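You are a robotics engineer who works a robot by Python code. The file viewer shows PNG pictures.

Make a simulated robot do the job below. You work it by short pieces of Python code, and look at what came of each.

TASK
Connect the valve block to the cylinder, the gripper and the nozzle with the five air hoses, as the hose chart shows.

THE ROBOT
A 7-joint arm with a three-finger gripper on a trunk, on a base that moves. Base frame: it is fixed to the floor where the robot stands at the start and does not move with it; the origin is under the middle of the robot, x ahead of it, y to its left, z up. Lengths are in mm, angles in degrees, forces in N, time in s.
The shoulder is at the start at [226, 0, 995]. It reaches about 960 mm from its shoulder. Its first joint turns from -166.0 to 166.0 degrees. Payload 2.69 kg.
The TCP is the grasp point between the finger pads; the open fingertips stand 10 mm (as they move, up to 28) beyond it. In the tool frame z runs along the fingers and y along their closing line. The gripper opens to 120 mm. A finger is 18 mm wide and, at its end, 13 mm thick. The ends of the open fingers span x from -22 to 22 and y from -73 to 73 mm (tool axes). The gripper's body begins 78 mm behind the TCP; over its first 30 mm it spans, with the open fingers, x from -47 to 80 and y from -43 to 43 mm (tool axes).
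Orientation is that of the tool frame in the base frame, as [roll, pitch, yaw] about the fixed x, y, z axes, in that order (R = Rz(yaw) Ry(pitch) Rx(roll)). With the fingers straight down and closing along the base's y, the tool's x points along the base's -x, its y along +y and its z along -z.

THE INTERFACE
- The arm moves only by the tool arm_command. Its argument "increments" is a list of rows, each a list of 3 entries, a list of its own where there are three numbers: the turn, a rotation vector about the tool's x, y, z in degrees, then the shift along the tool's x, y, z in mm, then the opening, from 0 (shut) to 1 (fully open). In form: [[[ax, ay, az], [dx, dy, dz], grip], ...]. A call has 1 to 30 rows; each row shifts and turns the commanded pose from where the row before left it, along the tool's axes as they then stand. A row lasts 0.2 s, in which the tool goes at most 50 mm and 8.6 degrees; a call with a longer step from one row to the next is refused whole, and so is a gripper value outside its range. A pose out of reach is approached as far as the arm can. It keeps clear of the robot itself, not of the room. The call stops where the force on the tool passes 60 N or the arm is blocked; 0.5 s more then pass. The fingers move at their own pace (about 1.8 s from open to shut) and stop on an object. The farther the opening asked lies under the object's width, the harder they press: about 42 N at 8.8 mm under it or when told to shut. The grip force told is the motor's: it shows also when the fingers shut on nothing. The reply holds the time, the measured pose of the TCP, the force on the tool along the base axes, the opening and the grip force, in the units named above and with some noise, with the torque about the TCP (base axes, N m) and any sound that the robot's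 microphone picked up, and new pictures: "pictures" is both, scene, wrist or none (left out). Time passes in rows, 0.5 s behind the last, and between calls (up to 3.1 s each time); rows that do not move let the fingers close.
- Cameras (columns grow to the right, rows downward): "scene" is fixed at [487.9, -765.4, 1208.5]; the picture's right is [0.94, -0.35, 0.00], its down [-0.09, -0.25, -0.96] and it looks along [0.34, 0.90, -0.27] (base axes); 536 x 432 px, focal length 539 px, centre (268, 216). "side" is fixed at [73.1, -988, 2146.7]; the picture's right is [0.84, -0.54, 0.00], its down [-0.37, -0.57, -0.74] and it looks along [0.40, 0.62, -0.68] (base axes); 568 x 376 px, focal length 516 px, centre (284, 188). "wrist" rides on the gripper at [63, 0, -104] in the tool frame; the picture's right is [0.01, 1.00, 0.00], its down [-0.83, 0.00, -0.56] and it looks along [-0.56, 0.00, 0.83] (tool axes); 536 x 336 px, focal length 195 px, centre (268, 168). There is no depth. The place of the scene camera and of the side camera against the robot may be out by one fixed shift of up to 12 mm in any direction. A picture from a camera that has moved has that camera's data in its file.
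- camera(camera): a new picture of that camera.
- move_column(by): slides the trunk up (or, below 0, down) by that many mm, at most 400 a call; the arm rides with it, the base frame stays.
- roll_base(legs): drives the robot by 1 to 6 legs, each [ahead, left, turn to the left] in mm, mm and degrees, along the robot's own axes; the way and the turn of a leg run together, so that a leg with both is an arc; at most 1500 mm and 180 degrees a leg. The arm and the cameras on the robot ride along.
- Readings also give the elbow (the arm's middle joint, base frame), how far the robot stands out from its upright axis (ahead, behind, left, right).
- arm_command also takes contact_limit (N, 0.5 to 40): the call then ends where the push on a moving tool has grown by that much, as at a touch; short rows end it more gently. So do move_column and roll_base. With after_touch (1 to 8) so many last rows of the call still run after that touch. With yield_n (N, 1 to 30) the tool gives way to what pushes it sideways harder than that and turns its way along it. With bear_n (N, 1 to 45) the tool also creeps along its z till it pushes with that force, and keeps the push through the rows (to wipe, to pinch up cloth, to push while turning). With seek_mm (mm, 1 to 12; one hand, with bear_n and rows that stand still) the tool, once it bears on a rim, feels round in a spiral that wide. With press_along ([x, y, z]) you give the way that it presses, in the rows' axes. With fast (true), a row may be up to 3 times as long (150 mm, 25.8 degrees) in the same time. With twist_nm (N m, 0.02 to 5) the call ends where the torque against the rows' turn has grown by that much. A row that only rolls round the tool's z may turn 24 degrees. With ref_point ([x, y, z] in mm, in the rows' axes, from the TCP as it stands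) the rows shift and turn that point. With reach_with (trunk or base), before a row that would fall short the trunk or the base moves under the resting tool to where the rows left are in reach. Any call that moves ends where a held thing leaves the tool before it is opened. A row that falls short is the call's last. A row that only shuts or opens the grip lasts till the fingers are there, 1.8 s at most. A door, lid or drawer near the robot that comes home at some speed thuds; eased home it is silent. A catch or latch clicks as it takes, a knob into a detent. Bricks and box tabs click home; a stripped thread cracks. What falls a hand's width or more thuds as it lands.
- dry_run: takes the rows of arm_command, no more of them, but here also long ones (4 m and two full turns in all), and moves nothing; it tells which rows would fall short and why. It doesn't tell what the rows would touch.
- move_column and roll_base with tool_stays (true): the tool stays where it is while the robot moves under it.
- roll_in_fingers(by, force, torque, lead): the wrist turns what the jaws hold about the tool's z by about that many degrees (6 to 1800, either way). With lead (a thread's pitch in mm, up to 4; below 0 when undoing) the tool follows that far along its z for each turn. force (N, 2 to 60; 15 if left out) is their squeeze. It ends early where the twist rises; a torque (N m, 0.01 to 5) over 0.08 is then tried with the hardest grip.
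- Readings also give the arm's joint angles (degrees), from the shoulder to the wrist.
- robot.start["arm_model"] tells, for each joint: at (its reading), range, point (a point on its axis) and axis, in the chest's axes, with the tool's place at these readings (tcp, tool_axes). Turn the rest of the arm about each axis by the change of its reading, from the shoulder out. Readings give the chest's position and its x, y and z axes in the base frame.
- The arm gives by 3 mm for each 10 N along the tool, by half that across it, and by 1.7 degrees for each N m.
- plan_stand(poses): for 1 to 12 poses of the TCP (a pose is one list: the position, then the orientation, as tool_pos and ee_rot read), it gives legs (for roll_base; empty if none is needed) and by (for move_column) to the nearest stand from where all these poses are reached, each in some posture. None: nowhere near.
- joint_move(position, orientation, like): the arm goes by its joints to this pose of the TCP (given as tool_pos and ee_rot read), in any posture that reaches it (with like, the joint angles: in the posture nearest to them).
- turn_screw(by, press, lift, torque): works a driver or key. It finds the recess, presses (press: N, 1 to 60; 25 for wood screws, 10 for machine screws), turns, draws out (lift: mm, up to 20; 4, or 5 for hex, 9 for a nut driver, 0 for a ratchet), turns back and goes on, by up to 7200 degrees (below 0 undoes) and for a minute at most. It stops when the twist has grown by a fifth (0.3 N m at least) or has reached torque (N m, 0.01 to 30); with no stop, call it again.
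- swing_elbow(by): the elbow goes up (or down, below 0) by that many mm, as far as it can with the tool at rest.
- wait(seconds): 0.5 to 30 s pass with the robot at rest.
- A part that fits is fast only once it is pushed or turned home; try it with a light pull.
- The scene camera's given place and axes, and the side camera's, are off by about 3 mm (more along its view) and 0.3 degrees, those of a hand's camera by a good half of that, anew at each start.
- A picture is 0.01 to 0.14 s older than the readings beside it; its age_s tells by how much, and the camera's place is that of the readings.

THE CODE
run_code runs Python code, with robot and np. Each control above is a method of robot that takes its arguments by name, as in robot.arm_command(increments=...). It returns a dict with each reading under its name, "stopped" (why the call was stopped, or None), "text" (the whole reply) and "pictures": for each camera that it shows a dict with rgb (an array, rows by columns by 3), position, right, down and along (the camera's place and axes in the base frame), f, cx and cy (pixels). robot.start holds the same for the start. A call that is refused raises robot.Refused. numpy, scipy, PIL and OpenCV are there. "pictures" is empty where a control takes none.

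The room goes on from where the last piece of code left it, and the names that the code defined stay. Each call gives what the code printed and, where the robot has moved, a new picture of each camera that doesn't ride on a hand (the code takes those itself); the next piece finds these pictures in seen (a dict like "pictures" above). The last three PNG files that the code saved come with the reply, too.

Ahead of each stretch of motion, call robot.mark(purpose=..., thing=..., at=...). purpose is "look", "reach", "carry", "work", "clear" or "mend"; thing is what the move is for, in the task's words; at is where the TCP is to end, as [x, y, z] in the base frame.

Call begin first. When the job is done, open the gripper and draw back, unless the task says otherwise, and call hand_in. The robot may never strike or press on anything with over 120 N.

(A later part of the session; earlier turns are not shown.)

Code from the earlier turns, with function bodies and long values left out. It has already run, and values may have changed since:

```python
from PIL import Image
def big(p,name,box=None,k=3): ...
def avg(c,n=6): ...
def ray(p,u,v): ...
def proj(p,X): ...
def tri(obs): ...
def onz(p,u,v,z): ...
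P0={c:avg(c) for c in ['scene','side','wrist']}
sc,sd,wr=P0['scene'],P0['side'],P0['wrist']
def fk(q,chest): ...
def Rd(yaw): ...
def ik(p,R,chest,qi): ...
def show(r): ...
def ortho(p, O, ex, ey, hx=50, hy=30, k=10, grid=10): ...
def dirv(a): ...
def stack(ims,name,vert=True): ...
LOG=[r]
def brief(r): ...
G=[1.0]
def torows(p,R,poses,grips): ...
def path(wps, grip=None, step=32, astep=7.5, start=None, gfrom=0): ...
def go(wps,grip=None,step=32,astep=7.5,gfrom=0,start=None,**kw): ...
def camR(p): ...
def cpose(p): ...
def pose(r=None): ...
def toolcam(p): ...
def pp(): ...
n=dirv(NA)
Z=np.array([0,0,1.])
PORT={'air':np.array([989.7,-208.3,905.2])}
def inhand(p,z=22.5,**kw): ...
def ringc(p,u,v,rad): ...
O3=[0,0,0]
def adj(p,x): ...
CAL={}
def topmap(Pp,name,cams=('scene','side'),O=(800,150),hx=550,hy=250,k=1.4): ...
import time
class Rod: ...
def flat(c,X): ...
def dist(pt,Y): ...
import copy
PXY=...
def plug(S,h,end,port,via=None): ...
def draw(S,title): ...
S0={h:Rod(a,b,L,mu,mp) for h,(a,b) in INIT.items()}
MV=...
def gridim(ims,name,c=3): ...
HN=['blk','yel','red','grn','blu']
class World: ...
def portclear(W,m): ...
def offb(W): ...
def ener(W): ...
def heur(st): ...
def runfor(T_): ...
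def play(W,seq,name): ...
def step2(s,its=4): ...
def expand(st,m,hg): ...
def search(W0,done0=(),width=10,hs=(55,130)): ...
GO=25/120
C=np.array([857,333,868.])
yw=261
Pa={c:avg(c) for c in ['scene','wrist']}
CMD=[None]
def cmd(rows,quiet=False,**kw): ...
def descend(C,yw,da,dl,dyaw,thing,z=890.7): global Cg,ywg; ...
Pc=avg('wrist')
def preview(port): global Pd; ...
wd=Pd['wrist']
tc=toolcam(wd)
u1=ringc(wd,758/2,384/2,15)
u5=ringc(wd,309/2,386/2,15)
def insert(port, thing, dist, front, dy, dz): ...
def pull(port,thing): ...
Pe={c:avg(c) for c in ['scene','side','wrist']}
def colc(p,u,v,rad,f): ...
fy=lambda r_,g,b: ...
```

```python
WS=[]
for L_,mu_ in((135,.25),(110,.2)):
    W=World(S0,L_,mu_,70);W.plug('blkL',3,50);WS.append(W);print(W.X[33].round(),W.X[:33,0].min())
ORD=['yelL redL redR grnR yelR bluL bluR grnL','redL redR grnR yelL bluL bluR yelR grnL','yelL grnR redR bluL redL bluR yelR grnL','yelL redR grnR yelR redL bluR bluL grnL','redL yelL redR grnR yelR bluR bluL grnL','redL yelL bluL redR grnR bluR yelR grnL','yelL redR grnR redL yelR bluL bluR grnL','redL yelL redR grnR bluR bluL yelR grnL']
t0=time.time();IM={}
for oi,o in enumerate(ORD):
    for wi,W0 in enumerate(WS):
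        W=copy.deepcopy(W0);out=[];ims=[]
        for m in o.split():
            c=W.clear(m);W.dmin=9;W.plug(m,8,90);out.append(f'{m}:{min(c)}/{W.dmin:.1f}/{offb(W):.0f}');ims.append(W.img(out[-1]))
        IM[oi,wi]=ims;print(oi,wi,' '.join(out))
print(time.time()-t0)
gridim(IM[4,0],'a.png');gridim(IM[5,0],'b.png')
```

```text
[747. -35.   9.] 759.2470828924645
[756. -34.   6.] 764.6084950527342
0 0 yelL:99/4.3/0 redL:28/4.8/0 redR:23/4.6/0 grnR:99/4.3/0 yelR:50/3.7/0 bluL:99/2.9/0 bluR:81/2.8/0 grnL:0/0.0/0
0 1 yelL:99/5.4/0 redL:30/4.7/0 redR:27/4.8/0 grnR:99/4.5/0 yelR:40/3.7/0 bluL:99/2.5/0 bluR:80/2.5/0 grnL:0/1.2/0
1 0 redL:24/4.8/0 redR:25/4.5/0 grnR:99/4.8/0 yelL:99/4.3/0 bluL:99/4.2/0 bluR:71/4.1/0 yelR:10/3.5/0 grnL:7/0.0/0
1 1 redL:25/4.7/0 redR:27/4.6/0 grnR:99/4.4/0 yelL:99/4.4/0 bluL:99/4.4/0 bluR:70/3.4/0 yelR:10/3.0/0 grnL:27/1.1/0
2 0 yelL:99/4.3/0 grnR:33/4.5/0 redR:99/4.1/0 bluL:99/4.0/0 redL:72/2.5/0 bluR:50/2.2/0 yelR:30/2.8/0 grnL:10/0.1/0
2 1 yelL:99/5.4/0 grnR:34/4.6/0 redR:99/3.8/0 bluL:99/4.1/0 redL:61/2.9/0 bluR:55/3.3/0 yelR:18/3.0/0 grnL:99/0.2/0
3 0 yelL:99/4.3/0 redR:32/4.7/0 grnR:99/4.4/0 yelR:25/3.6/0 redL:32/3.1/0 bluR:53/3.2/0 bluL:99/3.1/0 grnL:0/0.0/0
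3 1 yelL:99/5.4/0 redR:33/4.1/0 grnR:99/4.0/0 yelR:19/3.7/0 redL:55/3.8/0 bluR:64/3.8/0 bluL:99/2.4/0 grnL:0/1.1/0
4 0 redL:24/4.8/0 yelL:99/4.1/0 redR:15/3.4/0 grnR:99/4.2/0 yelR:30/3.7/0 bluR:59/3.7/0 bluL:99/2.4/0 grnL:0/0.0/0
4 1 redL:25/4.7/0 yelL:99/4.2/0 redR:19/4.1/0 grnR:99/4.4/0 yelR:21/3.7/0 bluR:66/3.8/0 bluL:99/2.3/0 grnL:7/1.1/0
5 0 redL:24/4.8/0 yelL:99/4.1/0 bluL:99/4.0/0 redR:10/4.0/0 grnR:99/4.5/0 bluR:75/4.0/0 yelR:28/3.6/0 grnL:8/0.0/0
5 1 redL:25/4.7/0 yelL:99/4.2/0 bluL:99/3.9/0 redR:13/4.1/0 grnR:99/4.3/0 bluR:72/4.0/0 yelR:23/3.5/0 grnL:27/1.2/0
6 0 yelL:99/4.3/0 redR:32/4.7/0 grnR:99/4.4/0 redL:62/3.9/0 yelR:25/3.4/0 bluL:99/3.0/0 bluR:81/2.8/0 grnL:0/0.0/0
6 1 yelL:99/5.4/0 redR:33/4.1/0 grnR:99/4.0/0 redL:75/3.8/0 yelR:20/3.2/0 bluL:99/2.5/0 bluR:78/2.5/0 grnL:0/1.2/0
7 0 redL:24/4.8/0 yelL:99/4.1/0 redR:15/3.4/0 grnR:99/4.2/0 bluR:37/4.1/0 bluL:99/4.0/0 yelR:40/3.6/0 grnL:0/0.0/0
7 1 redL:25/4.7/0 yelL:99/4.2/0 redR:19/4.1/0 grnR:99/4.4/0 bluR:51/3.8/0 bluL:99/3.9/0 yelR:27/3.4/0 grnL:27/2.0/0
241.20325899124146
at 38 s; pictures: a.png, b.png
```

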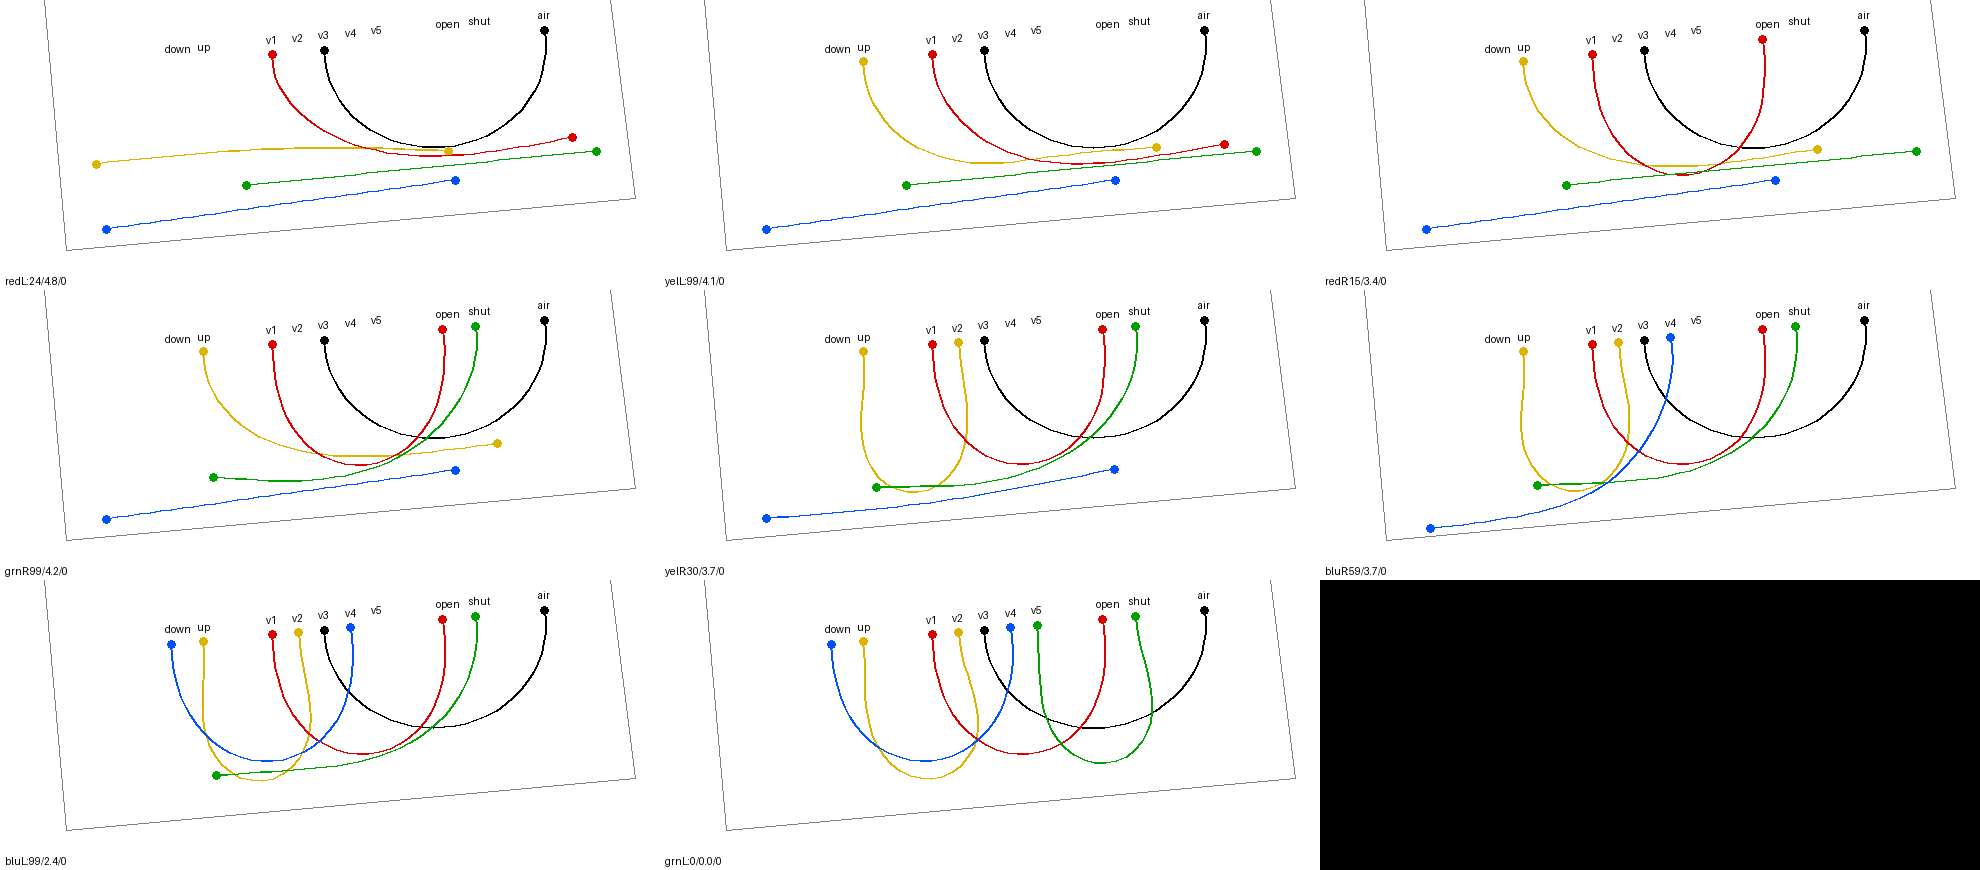

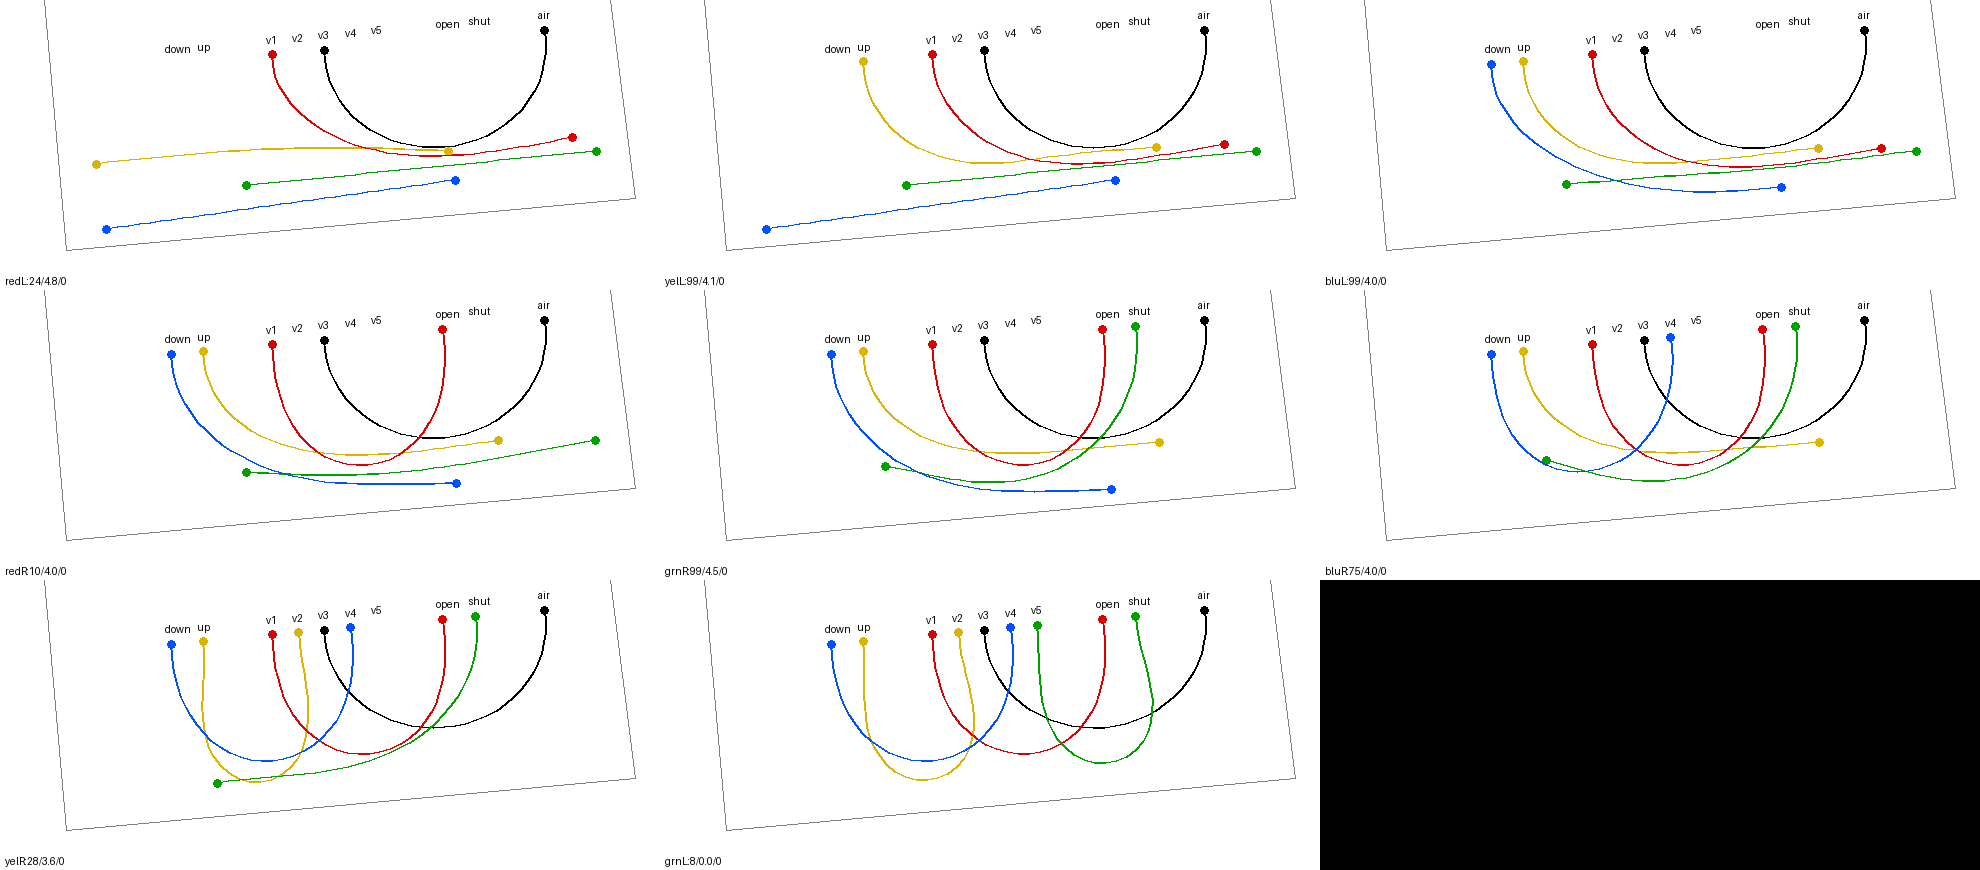

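```python
r=cmd([[O3,[1.4,0,0],0],[O3,O3,0]])
def release(thing):
    t,R=pose()
    robot.mark(purpose='clear',thing=thing,at=(t-14*n+35*Z).tolist())
    return cmd([[O3,O3,GO]],quiet=True)
def hover(C_,yw_,thing,vias,zh=930,grip=None):
    global C,yw,Pa
    C=np.array([*C_,868.]);yw=yw_;h=(C+11*dirv(yw))[:2]
    robot.mark(purpose='reach',thing=thing,at=[*h,891])
    t,R=pose()
    r=go([(t-14*n+35*Z,185)]+vias+[((*h,zh),yw)],step=42,start=CMD[0],grip=grip,gfrom=4);CMD[0]=None;pp()
    Pa={c:avg(c) for c in ['scene','wrist']}
    big(Pa['wrist'],'a.png',k=2);stack([ortho(Pa['wrist'],C,-dirv(yw),-dirv(yw+90))],'b.png')
release('black hose plug in valve block port 3')
hover((730,597),275,'yellow hose, left plug',[((860,270,980),203),((745,545,965),268)])
```

```text
t 38.1 [928.2, 185.8, 927.0] [179.7, 0.6, -174.8] F [5.9, 1.0, -0.4] M [0.01, -0.16, 0.04] open 14.1 42.0 q [42, 109, -82, 96, 110, -95, 51] ["joints allow a turn about the tool's z of: [120.0, -220.0]"]
t 42.5 [733.0, 584.6, 923.6] [179.7, -0.2, -85.2] F [-1.0, 0.7, 0.2] M [-0.03, 0.01, 0.04] open 24.5 0.0 q [-14, 107, -84, 82, 106, -98, 3] ["joints allow a turn about the tool's z of: [170.0, -170.0]"]
cam-pose [733.81 584.2  925.97] [179.72  -0.21 -85.21]
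at 43 s; pictures: scene, side, a.png, b.png
```

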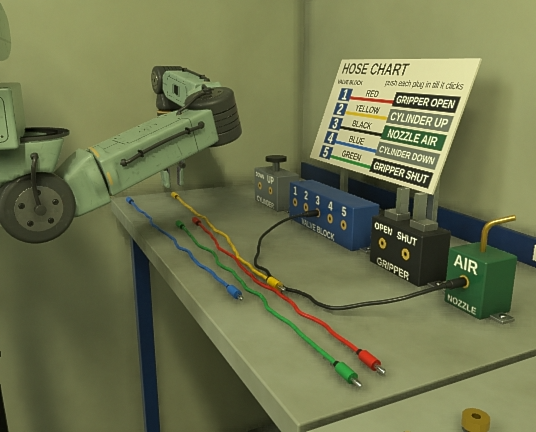

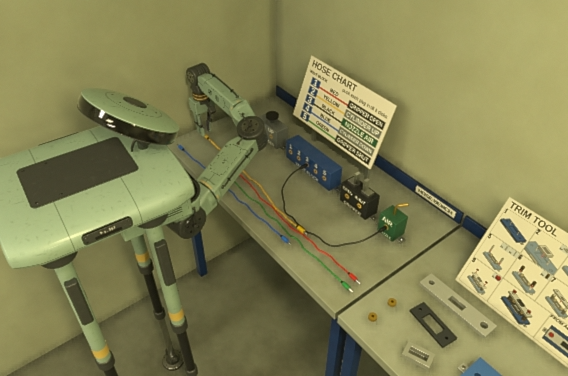

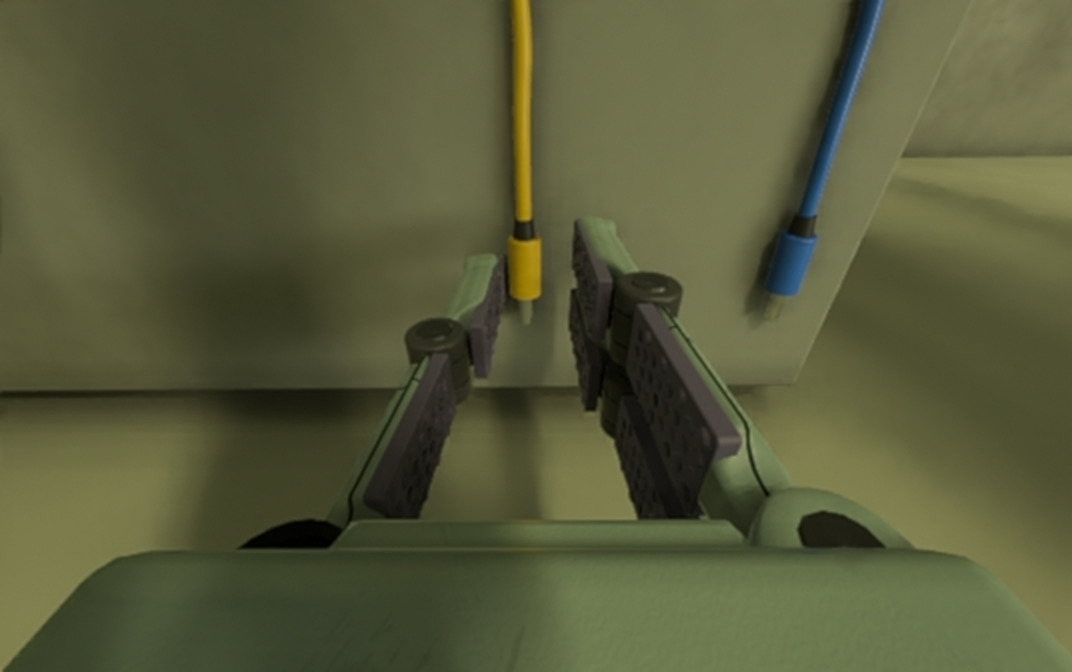

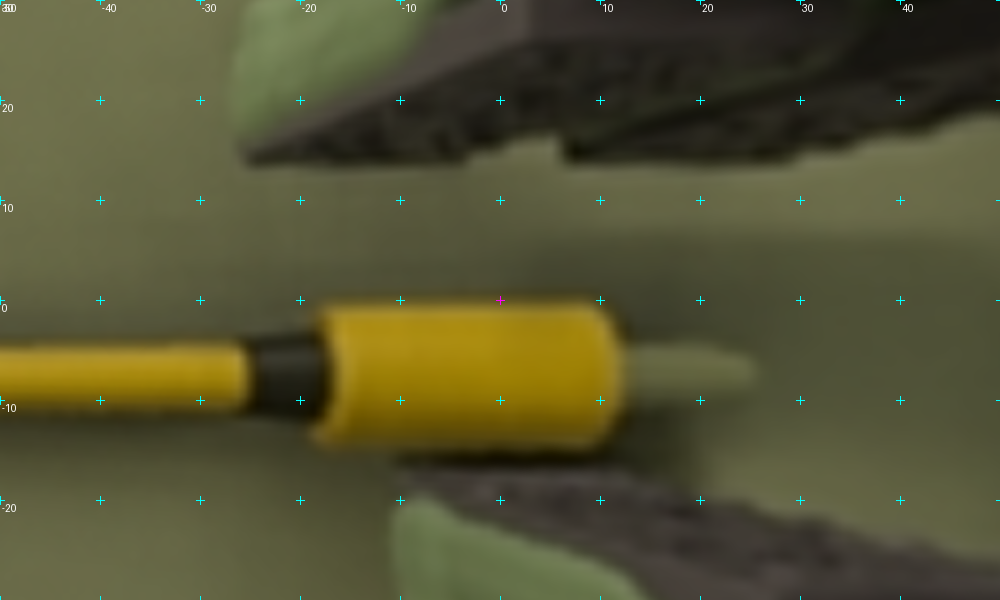

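```python
print('blueL',onz(Pa['wrist'],790/2,263/2,868))
r=descend(C,yw,-3.6,-6.8,0.5,'yellow hose, left plug')
Pb=avg('wrist');stack([inhand(Pb)],'a.png')
```

```text
blueL [620.32 580.91 868.  ]
target [738.14 583.06 890.7 ] 275.5
t 44.5 [734.9, 583.1, 892.1] [-179.6, -0.2, -84.3] F [-0.1, 0.0, 0.4] M [0.01, 0.0, 0.04] open 24.5 0.1 q [-14, 104, -86, 84, 103, -96, 3] ["joints allow a turn about the tool's z of: [170.0, -170.0]"]
cam-pose [735.53 582.52 892.27] [-179.81   -0.3   -84.25]
at 44 s; pictures: scene, side, a.png
```

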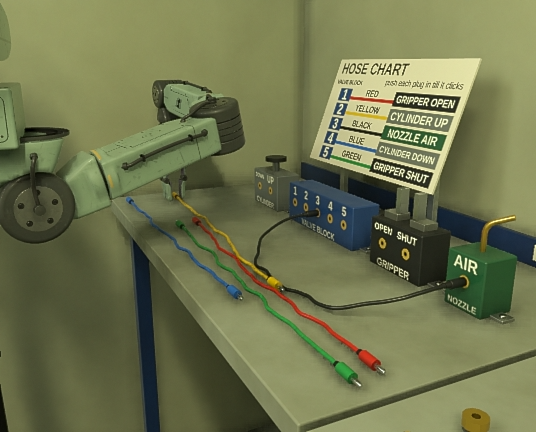

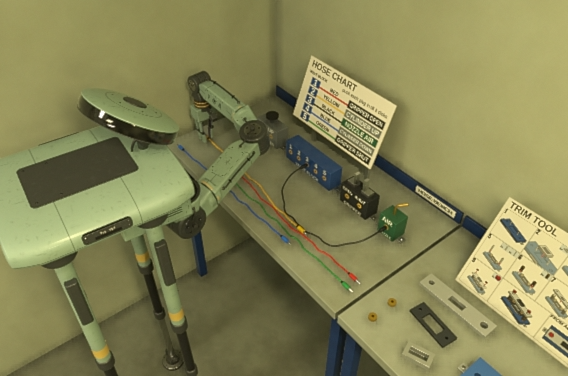

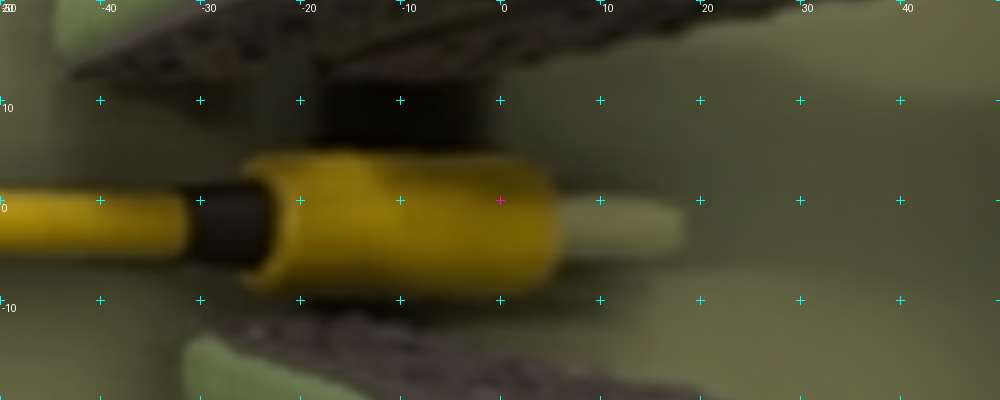

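```python
PORT['up']=np.array([932.7,408.3,906.2])
def grip(dx,dy,dz):
    global Pc,zg
    r=cmd([[O3,[dx,dy,dz],G[0]],[O3,O3,0]]);pp()
    assert 12<r['opening']<15.5
    Pc=avg('wrist');zg=pose()[0][2]
def carry(port,thing,vias,step=26):
    pre=PORT[port]-48*n+22.6*Z
    robot.mark(purpose='carry',thing=thing,at=(PORT[port]-23.5*n+22.5*Z).tolist())
    rows=path(vias+[(pre,185)],step=step,astep=6.5)
    d=robot.dry_run(increments=rows)
    assert 'every row is in reach' in d['text'],d['text']
    r=cmd(rows+[[O3,O3,0]]);pp();preview(port)
grip(0.3,-2.5,1.8)
carry('up','yellow hose plug to cylinder UP',[((752,572,940),262),((850,455,955),207)])
```

```text
t 45.6 [736.8, 582.1, 888.4] [-179.4, 0.2, -84.3] F [-0.2, 0.2, 0.0] M [-0.02, -0.03, -0.03] open 14.0 41.8 q [-13, 104, -86, 85, 103, -95, 3] ["joints allow a turn about the tool's z of: [170.0, -170.0]"]
cam-pose [736.51 582.68 890.28] [-179.56    0.26  -84.27]
t 49.2 [887.9, 405.5, 929.7] [-179.9, -0.4, -174.9] F [0.3, -0.7, -0.6] M [-0.01, -0.02, 0.0] open 14.0 42.2 q [13, 112, -88, 86, 112, -94, 69] ["joints allow a turn about the tool's z of: [100.0, -240.0]"]
cam-pose [887.65 405.01 928.37] [-179.82   -0.49 -174.94]
at 49 s; pictures: scene, side, a.png, b.png
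```

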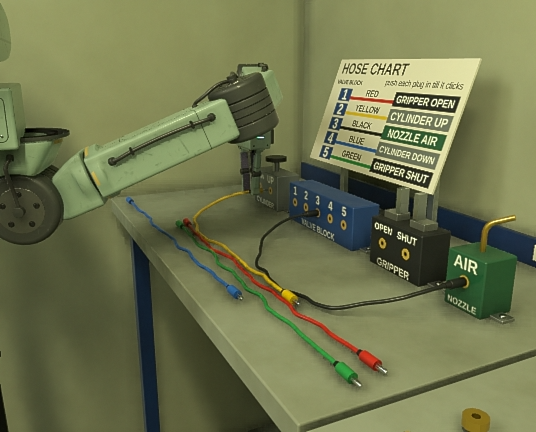

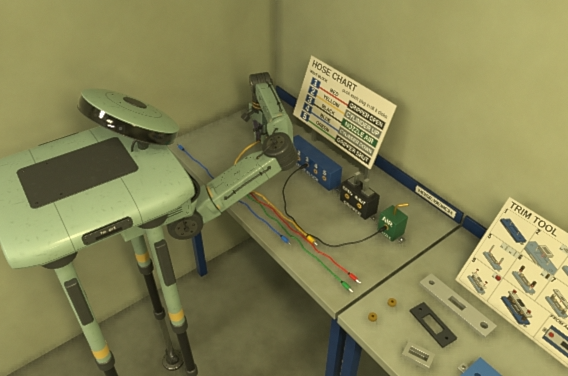

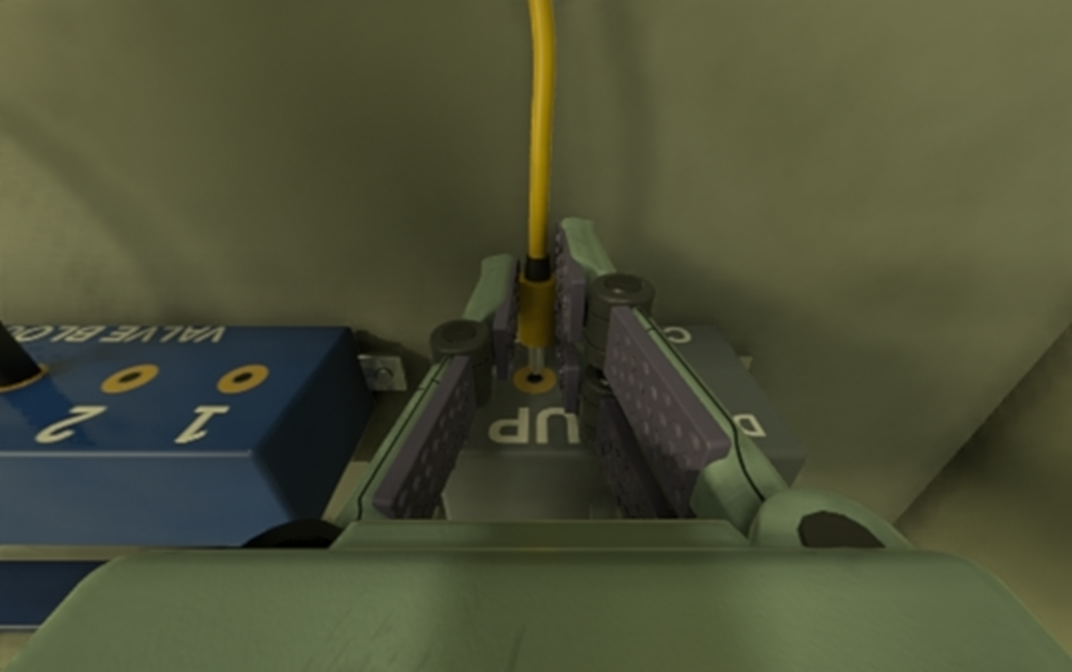

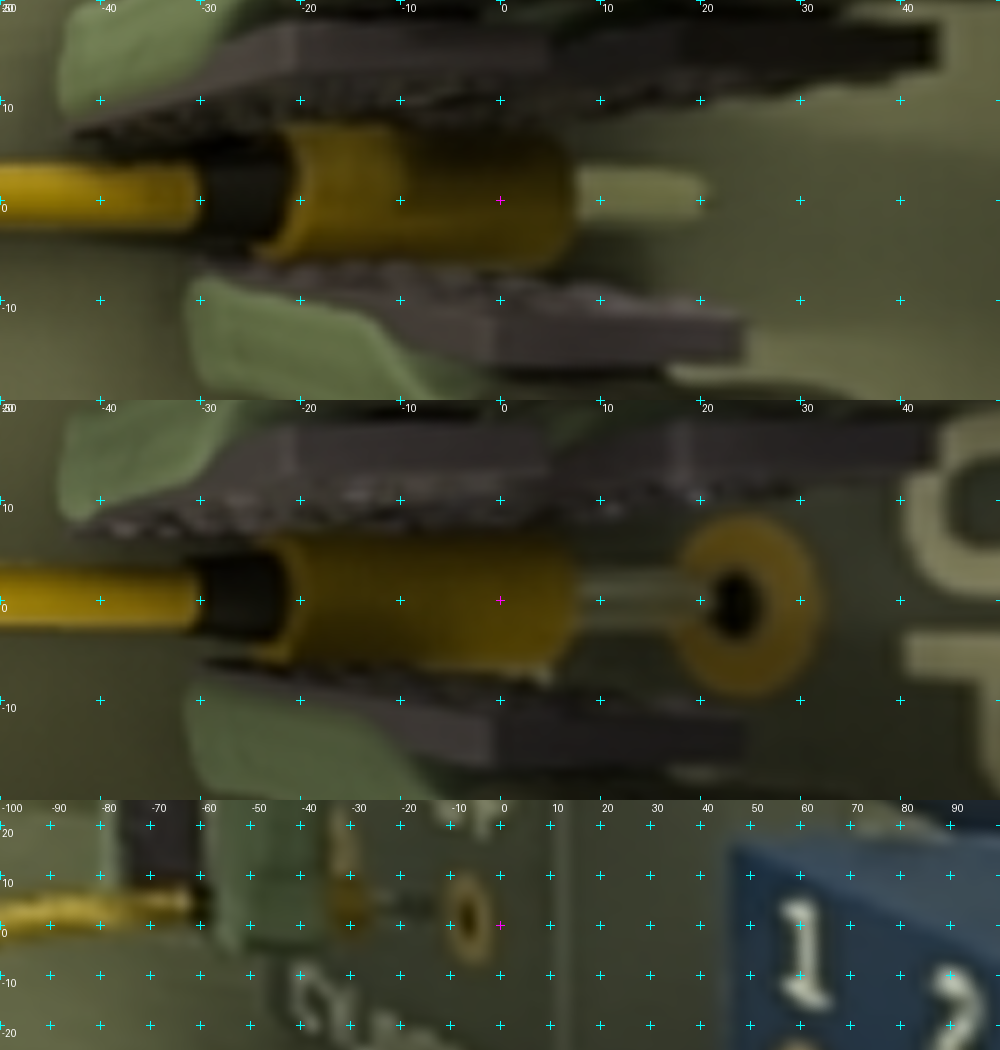

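```python
tc=toolcam(wd);a=onz(tc,1045.5/2,382/2,22.2);b=onz(tc,*u1,22.2);print('up-v1 earlier',np.linalg.norm(a-b))
w=Pd['wrist'];uu1=ringc(w,242/2,379/2,15);uu2=ringc(w,130/2,379/2,16)
for z in(22,23,24,25):
    a=onz(tc,*proj(tc,(-43.5,-0.6,22.5)),z);b=onz(tc,*uu1,z);c=onz(tc,*uu2,z);print(z,a,np.linalg.norm(a-b),np.linalg.norm(c-b),np.linalg.norm(a-c))
sA=adj(avg('scene',16),CAL['scene'])
im=ortho(sA,PORT['up']-30*n,n,Z,hx=50,hy=20,k=10)
stack([Image.fromarray(np.clip(np.array(im)*1.8,0,255).astype(np.uint8))],'a.png')
```

```text
up-v1 earlier 120.86556497759067
22 [-43.08  -0.6   22.  ] 122.75039294754528 47.42871310832889 170.1778964021336
23 [-43.92  -0.6   23.  ] 123.72460241538295 47.80513146633147 171.52851462754734
24 [-44.76  -0.6   24.  ] 124.69881188322061 48.1815498243341 172.8791328529611
25 [-45.59  -0.6   25.  ] 125.67302135105827 48.55796818233673 174.2297510783749
at 49 s; pictures: a.png
```

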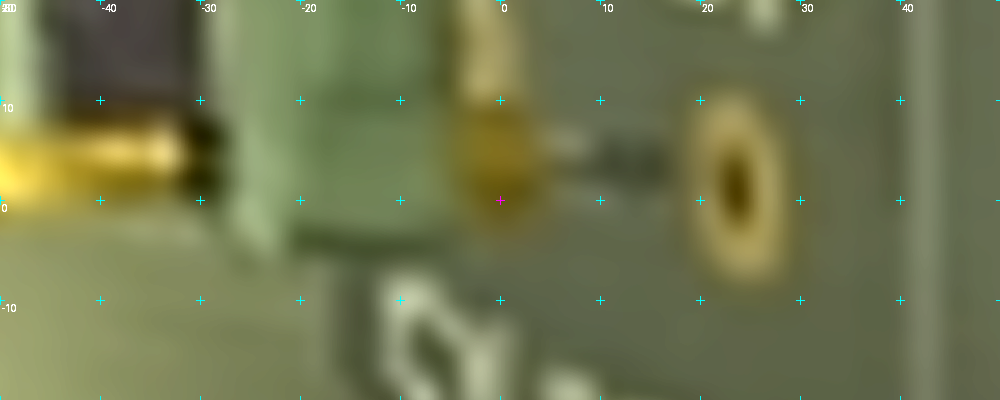

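```python
def pull(port,thing):
    F=-np.array(LOG[-1]['ft_force'])@n;b=float(np.clip(F/4.2+3.3,2,9))
    robot.mark(purpose='work',thing='light pull on '+thing,at=(PORT[port]-25*n+22.5*Z).tolist())
    return cmd([[O3,[b/3,0,0],0]]*3+[[O3,O3,0]]*2)
def insert(port,thing,dist,front,dy,dz):
    robot.mark(purpose='work',thing='push home '+thing,at=(PORT[port]-23.5*n+22.5*Z).tolist())
    CMD[0]=pose();tr=dist+2.4-(front-6.8);k=int(np.ceil((tr-4)/3.5))
    rows=[[O3,[-1.5,dy,dz],0]]+[[O3,[-(tr-4)/k,0,0],0]]*k+[[O3,[-1.25,0,0],0]]*2
    r=cmd(rows,contact_limit=25);pp()
    ims=[inhand(avg('wrist',3))]
    if 'snap' in r['text'] and not r['stopped']:
        r=pull(port,thing);ims.append(inhand(avg('wrist',3)))
    stack(ims,'a.png');return r
r=insert('up','yellow hose plug in cylinder UP',24.3,7.0,-0.7,1.9)
Pe={c:avg(c) for c in ['scene','side']};topmap(Pe,'b.png')
```

```text
t 51.7 [909.6, 405.8, 927.6] [-179.8, -0.9, -175.0] F [-10.7, -3.3, 2.4] M [-0.08, 0.14, -0.03] open 14.0 41.9 q [11, 110, -89, 80, 111, -95, 66] ["joints allow a turn about the tool's z of: [110.0, -240.0]", 'heard: snap']
cam-pose [909.83 407.61 927.06] [-179.78   -0.78 -174.92]
t 52.8 [909.4, 405.7, 927.1] [-179.9, -0.1, -175.1] F [3.7, 2.1, -0.5] M [0.05, -0.07, 0.06] open 14.0 42.0 q [11, 111, -89, 82, 111, -94, 66] ['mean force: [3.08, 2.08, 0.09]', "joints allow a turn about the tool's z of: [110.0, -240.0]"]
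at 53 s; pictures: scene, side, a.png, b.png
```

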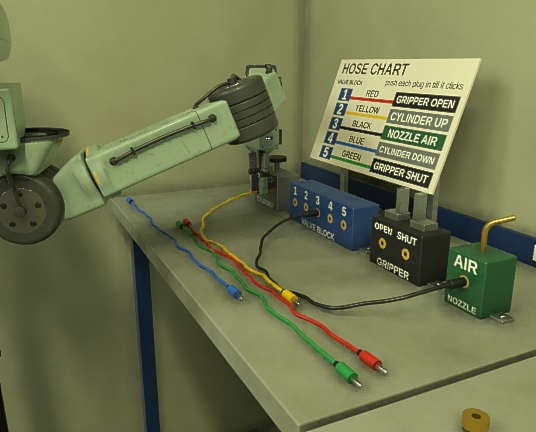

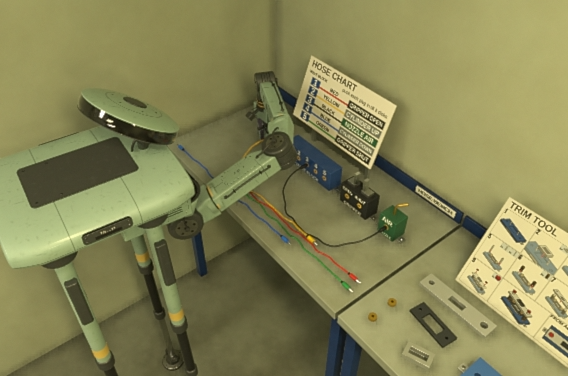

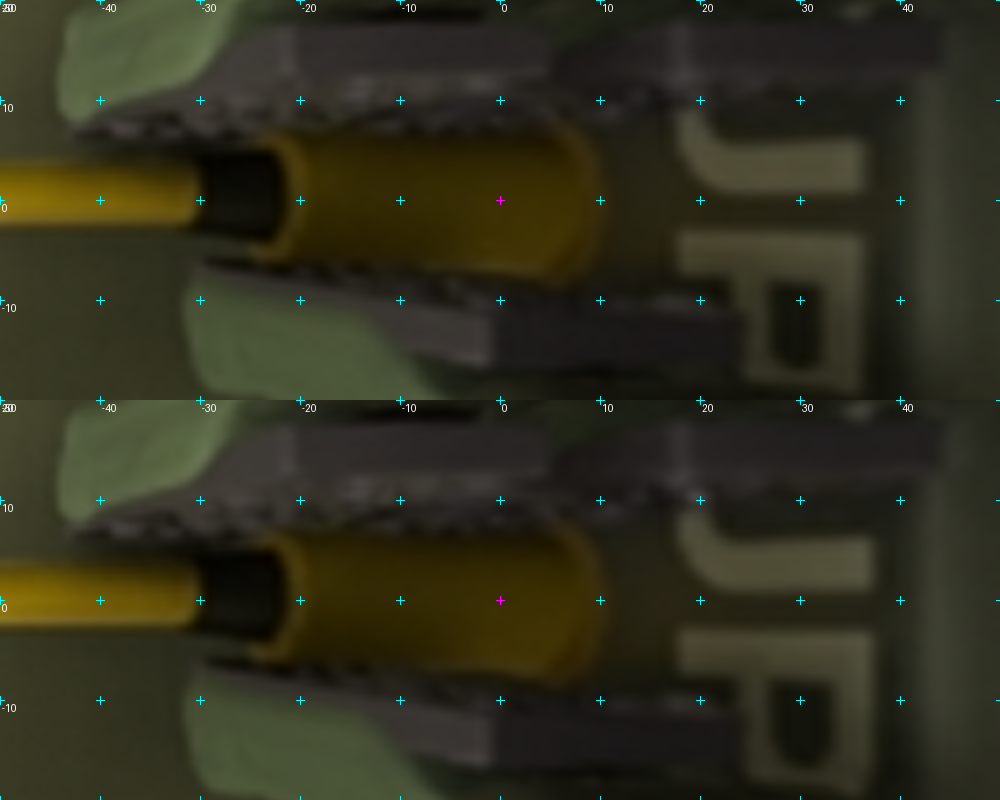

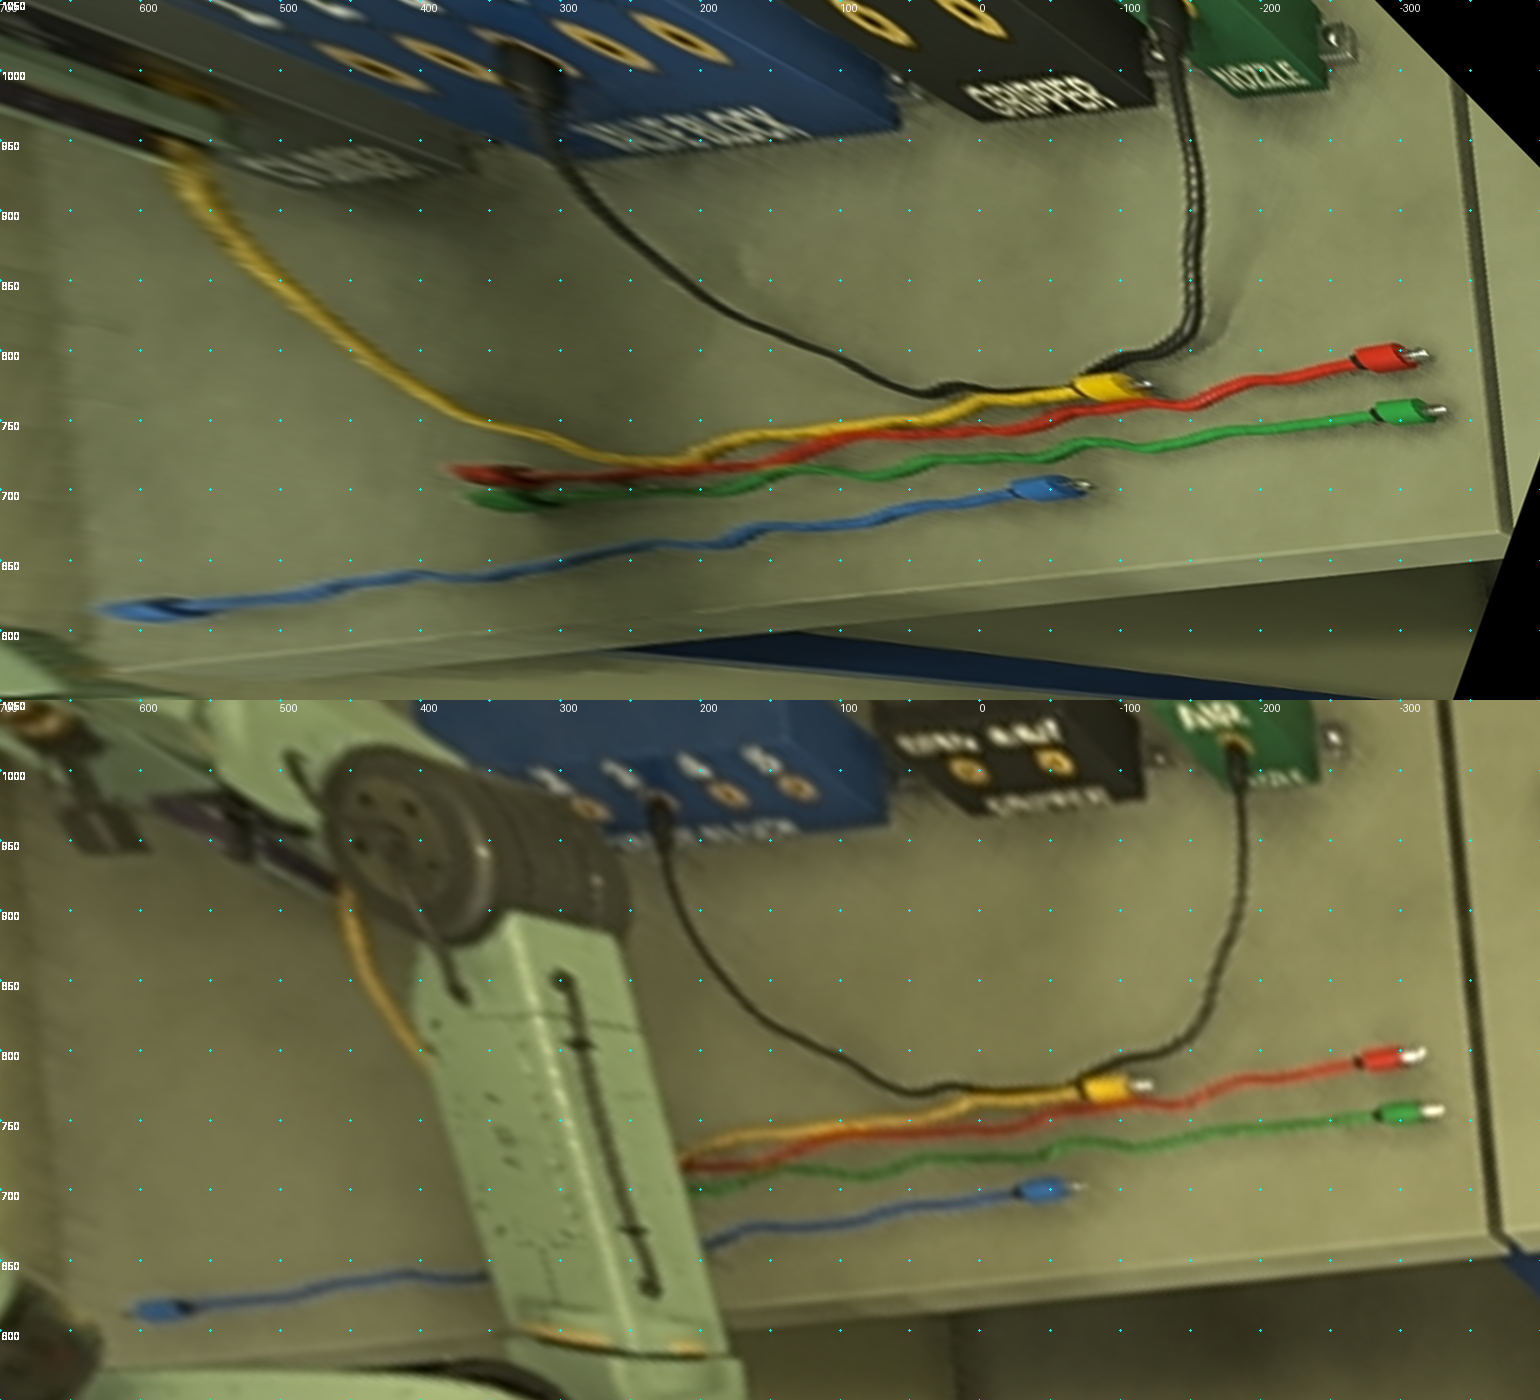

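```python
def sethose(W,h,pl):
    pl=np.array(pl,float);u=np.r_[0,np.cumsum(np.linalg.norm(np.diff(pl,axis=0),axis=1))]
    from scipy.interpolate import splprep,splev
    tck,_=splprep(pl.T,u=u,w=[3]+[1]*(len(pl)-2)+[3],s=len(pl)*20,k=min(3,len(pl)-1));D=np.array(splev(np.linspace(0,u[-1],400),tck)).T
    c=np.r_[0,np.cumsum(np.linalg.norm(np.diff(D,axis=0),axis=1))];b=HN.index(h)*33;print(h,'length',c[-1].round())
    for k in(0,1): W.X[b:b+33,k]=np.interp(np.linspace(0,c[-1],33),c,D[:,k])
W1=World(S0,120,.27,70);W1.plug('blkL',3,50);W1.plug('yelL',3,60);print(W1.X[33],W1.X[33:66,0].min(),W1.X[98])
sethose(W1,'red',[(793,-287),(778,-190),(762,-140),(757,-70),(742,0),(738,90),(718,165),(712,250),(711,345)])
sethose(W1,'grn',[(755,-305),(692,332)]);sethose(W1,'blu',[(703,-48),(620,582)])
sethose(W1,'yel',[(770,-88),(754,0),(746,60),(734,160),(722,225),(733,290),(760,345),(800,385),(860,402),(919,409)])
for i in range(10):W1.step()
def expand(st,m,hg):
    sc_,seq,W=st;c=W.clear(m);pc=portclear(W,m)
    cost=sum(max(0,25-x)+0.15*max(0,45-x) for x in c)+max(0,36-pc)*2
    last=PXY[MV[seq[-1][0]][2]];cost+=np.linalg.norm(W.X[W.ends(m)[0],:2]-last)/250
    W=copy.deepcopy(W);W.dmin=9;W.plug(m,5,hg)
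    return (sc_+cost+offb(W)*.5+(25 if W.dmin<1.8 else 0),seq+[(m,hg,c,round(float(W.dmin),1))],W)
gen=search(W1,done0=('blkL','yelL'),width=16,hs=(90,));BE=[]
runfor(270)
```

```text
[ 771.08 -136.51    5.94] 739.0831139813921 [722.21 347.29   5.93]
red length 638.0
grn length 640.0
blu length 635.0
yel length 622.0
1 21 [('blkL', 0, 0, 0), ('yelL', 0, 0, 0), ('redR', 90, [99, 37], 4.7)]
2 12 [('blkL', 0, 0, 0), ('yelL', 0, 0, 0), ('grnR', 90, [38, 99], 4.7), ('redR', 90, [99, 99], 4.3)]
3 11 [('blkL', 0, 0, 0), ('yelL', 0, 0, 0), ('redR', 90, [99, 37], 4.7), ('redL', 90, [57, 99], 4.1), ('grnR', 90, [99, 99], 4.5)]
at 53 s; pictures: none, as the robot has not moved
```

```python
runfor(250)
for st in BE[-1]: print(round(heur(st)),ener(st[2]).round(),[(x[0],min(x[2]),x[3]) for x in st[1][2:]])
play(W1,BE[-1][0][1][2:],'a.png')
```

```text
4 11 [('blkL', 0, 0, 0), ('yelL', 0, 0, 0), ('grnR', 90, [38, 99], 4.7), ('grnL', 90, [39, 82], 4.4), ('redL', 90, [48, 51], 4.3), ('redR', 90, [99, 99], 3.3)]
5 12 [('blkL', 0, 0, 0), ('yelL', 0, 0, 0), ('grnR', 90, [38, 99], 4.7), ('bluR', 90, [42, 99], 4.2), ('redR', 90, [99, 99], 4.3), ('redL', 90, [52, 99], 3.1), ('bluL', 90, [99, 99], 3.2)]
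12 [153.  68. 164.  58. 157.] [('grnR', 38, 4.7), ('bluR', 42, 4.2), ('redR', 99, 4.3), ('redL', 52, 3.1), ('bluL', 99, 3.2)]
12 [154. 267. 169. 268.   1.] [('grnR', 38, 4.7), ('grnL', 39, 4.4), ('redL', 48, 4.3), ('redR', 99, 3.3), ('yelR', 41, 3.5)]
13 [155.  67. 170. 291.  54.] [('grnR', 38, 4.7), ('grnL', 39, 4.4), ('redL', 48, 4.3), ('bluL', 99, 4.7), ('redR', 99, 3.4)]
15 [153.  68. 166. 273.  97.] [('grnR', 38, 4.7), ('bluR', 42, 4.2), ('redR', 99, 4.3), ('redL', 52, 3.1), ('grnL', 29, 2.0)]
15 [154.  67. 165.  66. 161.] [('bluL', 99, 4.3), ('redR', 37, 4.5), ('bluR', 24, 4.0), ('redL', 43, 3.6), ('grnL', 37, 3.6)]
24 [153.  70.  64. 295. 202.] [('grnR', 38, 4.7), ('bluR', 42, 4.2), ('grnL', 20, 2.4), ('redR', 99, 3.5), ('bluL', 99, 2.9)]
24 [156. 269. 165.   1. 160.] [('bluL', 99, 4.3), ('redR', 37, 4.5), ('bluR', 24, 4.0), ('redL', 43, 3.6), ('yelR', 22, 2.9)]
25 [152. 267. 169.  51.  61.] [('redR', 37, 4.7), ('redL', 57, 4.1), ('bluL', 99, 4.5), ('yelR', 19, 4.6), ('grnR', 99, 4.1)]
25 [154. 267. 167.  62.  49.] [('grnR', 38, 4.7), ('bluR', 42, 4.2), ('redR', 99, 4.3), ('redL', 52, 3.1), ('yelR', 19, 2.3)]
26 [153. 281.  58.  50. 154.] [('bluL', 99, 4.3), ('redR', 37, 4.5), ('yelR', 15, 3.6), ('grnR', 99, 3.7), ('bluR', 70, 2.7)]
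31 [153.  70.  73. 296. 200.] [('grnR', 38, 4.7), ('bluR', 42, 4.2), ('grnL', 20, 2.4), ('redL', 57, 3.3), ('bluL', 99, 3.6)]
33 [155. 269.  59.  67. 157.] [('bluL', 99, 4.3), ('redR', 37, 4.5), ('bluR', 24, 4.0), ('yelR', 19, 3.2), ('grnL', 22, 4.1)]
40 [154. 269.  58. 263.  58.] [('bluL', 99, 4.3), ('redR', 37, 4.5), ('yelR', 15, 3.6), ('grnR', 99, 3.7), ('grnL', 29, 2.5)]
43 [153. 267. 170.  67.  64.] [('redR', 37, 4.7), ('redL', 57, 4.1), ('bluL', 99, 4.5), ('yelR', 19, 4.6), ('grnL', 11, 4.2)]
45 [154. 271.  62. 301.  97.] [('grnR', 38, 4.7), ('bluR', 42, 4.2), ('grnL', 20, 2.4), ('redR', 99, 3.5), ('yelR', 16, 1.9)]
52 [156. 312. 170. 220.  50.] [('redR', 37, 4.7), ('redL', 57, 4.1), ('grnL', 26, 4.5), ('bluR', 29, 4.5), ('yelR', 21, 1.0)]
at 53 s; pictures: a.png
```

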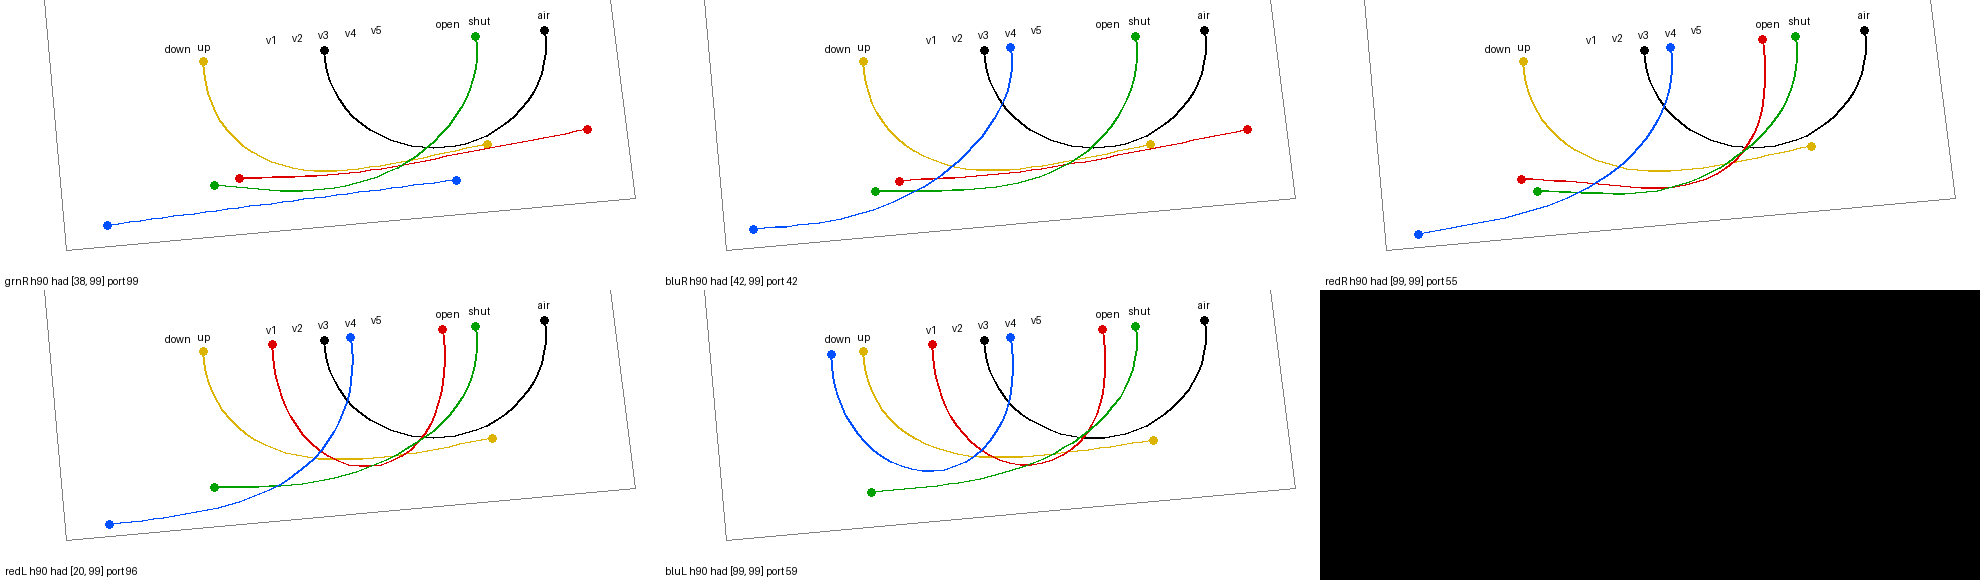

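```python
runfor(200)
for st in BE[-1][:6]: print(round(heur(st)),ener(st[2]).round(),[(x[0],min(x[2]),x[3]) for x in st[1][2:]])
play(W1,[(m,90) for m in 'grnR grnL redL redR yelR bluL bluR'.split()],'a.png')
play(W1,[(m,90) for m in 'redR redL grnR grnL bluL bluR yelR'.split()],'b.png')
```

```text
6 14 [('blkL', 0, 0, 0), ('yelL', 0, 0, 0), ('grnR', 90, [38, 99], 4.7), ('grnL', 90, [39, 82], 4.4), ('redL', 90, [48, 51], 4.3), ('redR', 90, [99, 99], 3.3), ('yelR', 90, [41, 99], 3.5), ('bluL', 90, [99, 99], 3.6)]
7 18 [('blkL', 0, 0, 0), ('yelL', 0, 0, 0), ('grnR', 90, [38, 99], 4.7), ('grnL', 90, [39, 82], 4.4), ('redL', 90, [48, 51], 4.3), ('bluL', 90, [99, 99], 4.7), ('redR', 90, [99, 99], 3.4), ('bluR', 90, [52, 99], 3.5), ('yelR', 90, [50, 99], 3.5)]
18 [154. 269. 170. 264. 155.] [('grnR', 38, 4.7), ('grnL', 39, 4.4), ('redL', 48, 4.3), ('bluL', 99, 4.7), ('redR', 99, 3.4), ('bluR', 52, 3.5), ('yelR', 50, 3.5)]
18 [154. 274. 171. 264. 155.] [('grnR', 38, 4.7), ('grnL', 39, 4.4), ('redL', 48, 4.3), ('redR', 99, 3.3), ('yelR', 41, 3.5), ('bluL', 99, 3.6), ('bluR', 37, 3.6)]
18 [154. 274. 171. 264. 156.] [('grnR', 38, 4.7), ('grnL', 39, 4.4), ('redL', 48, 4.3), ('redR', 99, 3.3), ('yelR', 41, 3.5), ('bluR', 32, 3.9), ('bluL', 99, 3.4)]
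18 [154. 274. 171. 264. 154.] [('grnR', 38, 4.7), ('grnL', 39, 4.4), ('redL', 48, 4.3), ('bluL', 99, 4.7), ('redR', 99, 3.4), ('yelR', 44, 3.5), ('bluR', 56, 3.9)]
24 [153. 269. 171. 313. 184.] [('grnR', 38, 4.7), ('bluR', 42, 4.2), ('grnL', 20, 2.4), ('redL', 57, 3.3), ('bluL', 99, 3.6), ('redR', 99, 3.6), ('yelR', 38, 3.7)]
27 [153. 274. 171. 261. 154.] [('redR', 37, 4.7), ('redL', 57, 4.1), ('bluL', 99, 4.5), ('yelR', 19, 4.6), ('grnR', 99, 4.1), ('bluR', 48, 4.1), ('grnL', 45, 4.4)]
at 53 s; pictures: a.png, b.png
```

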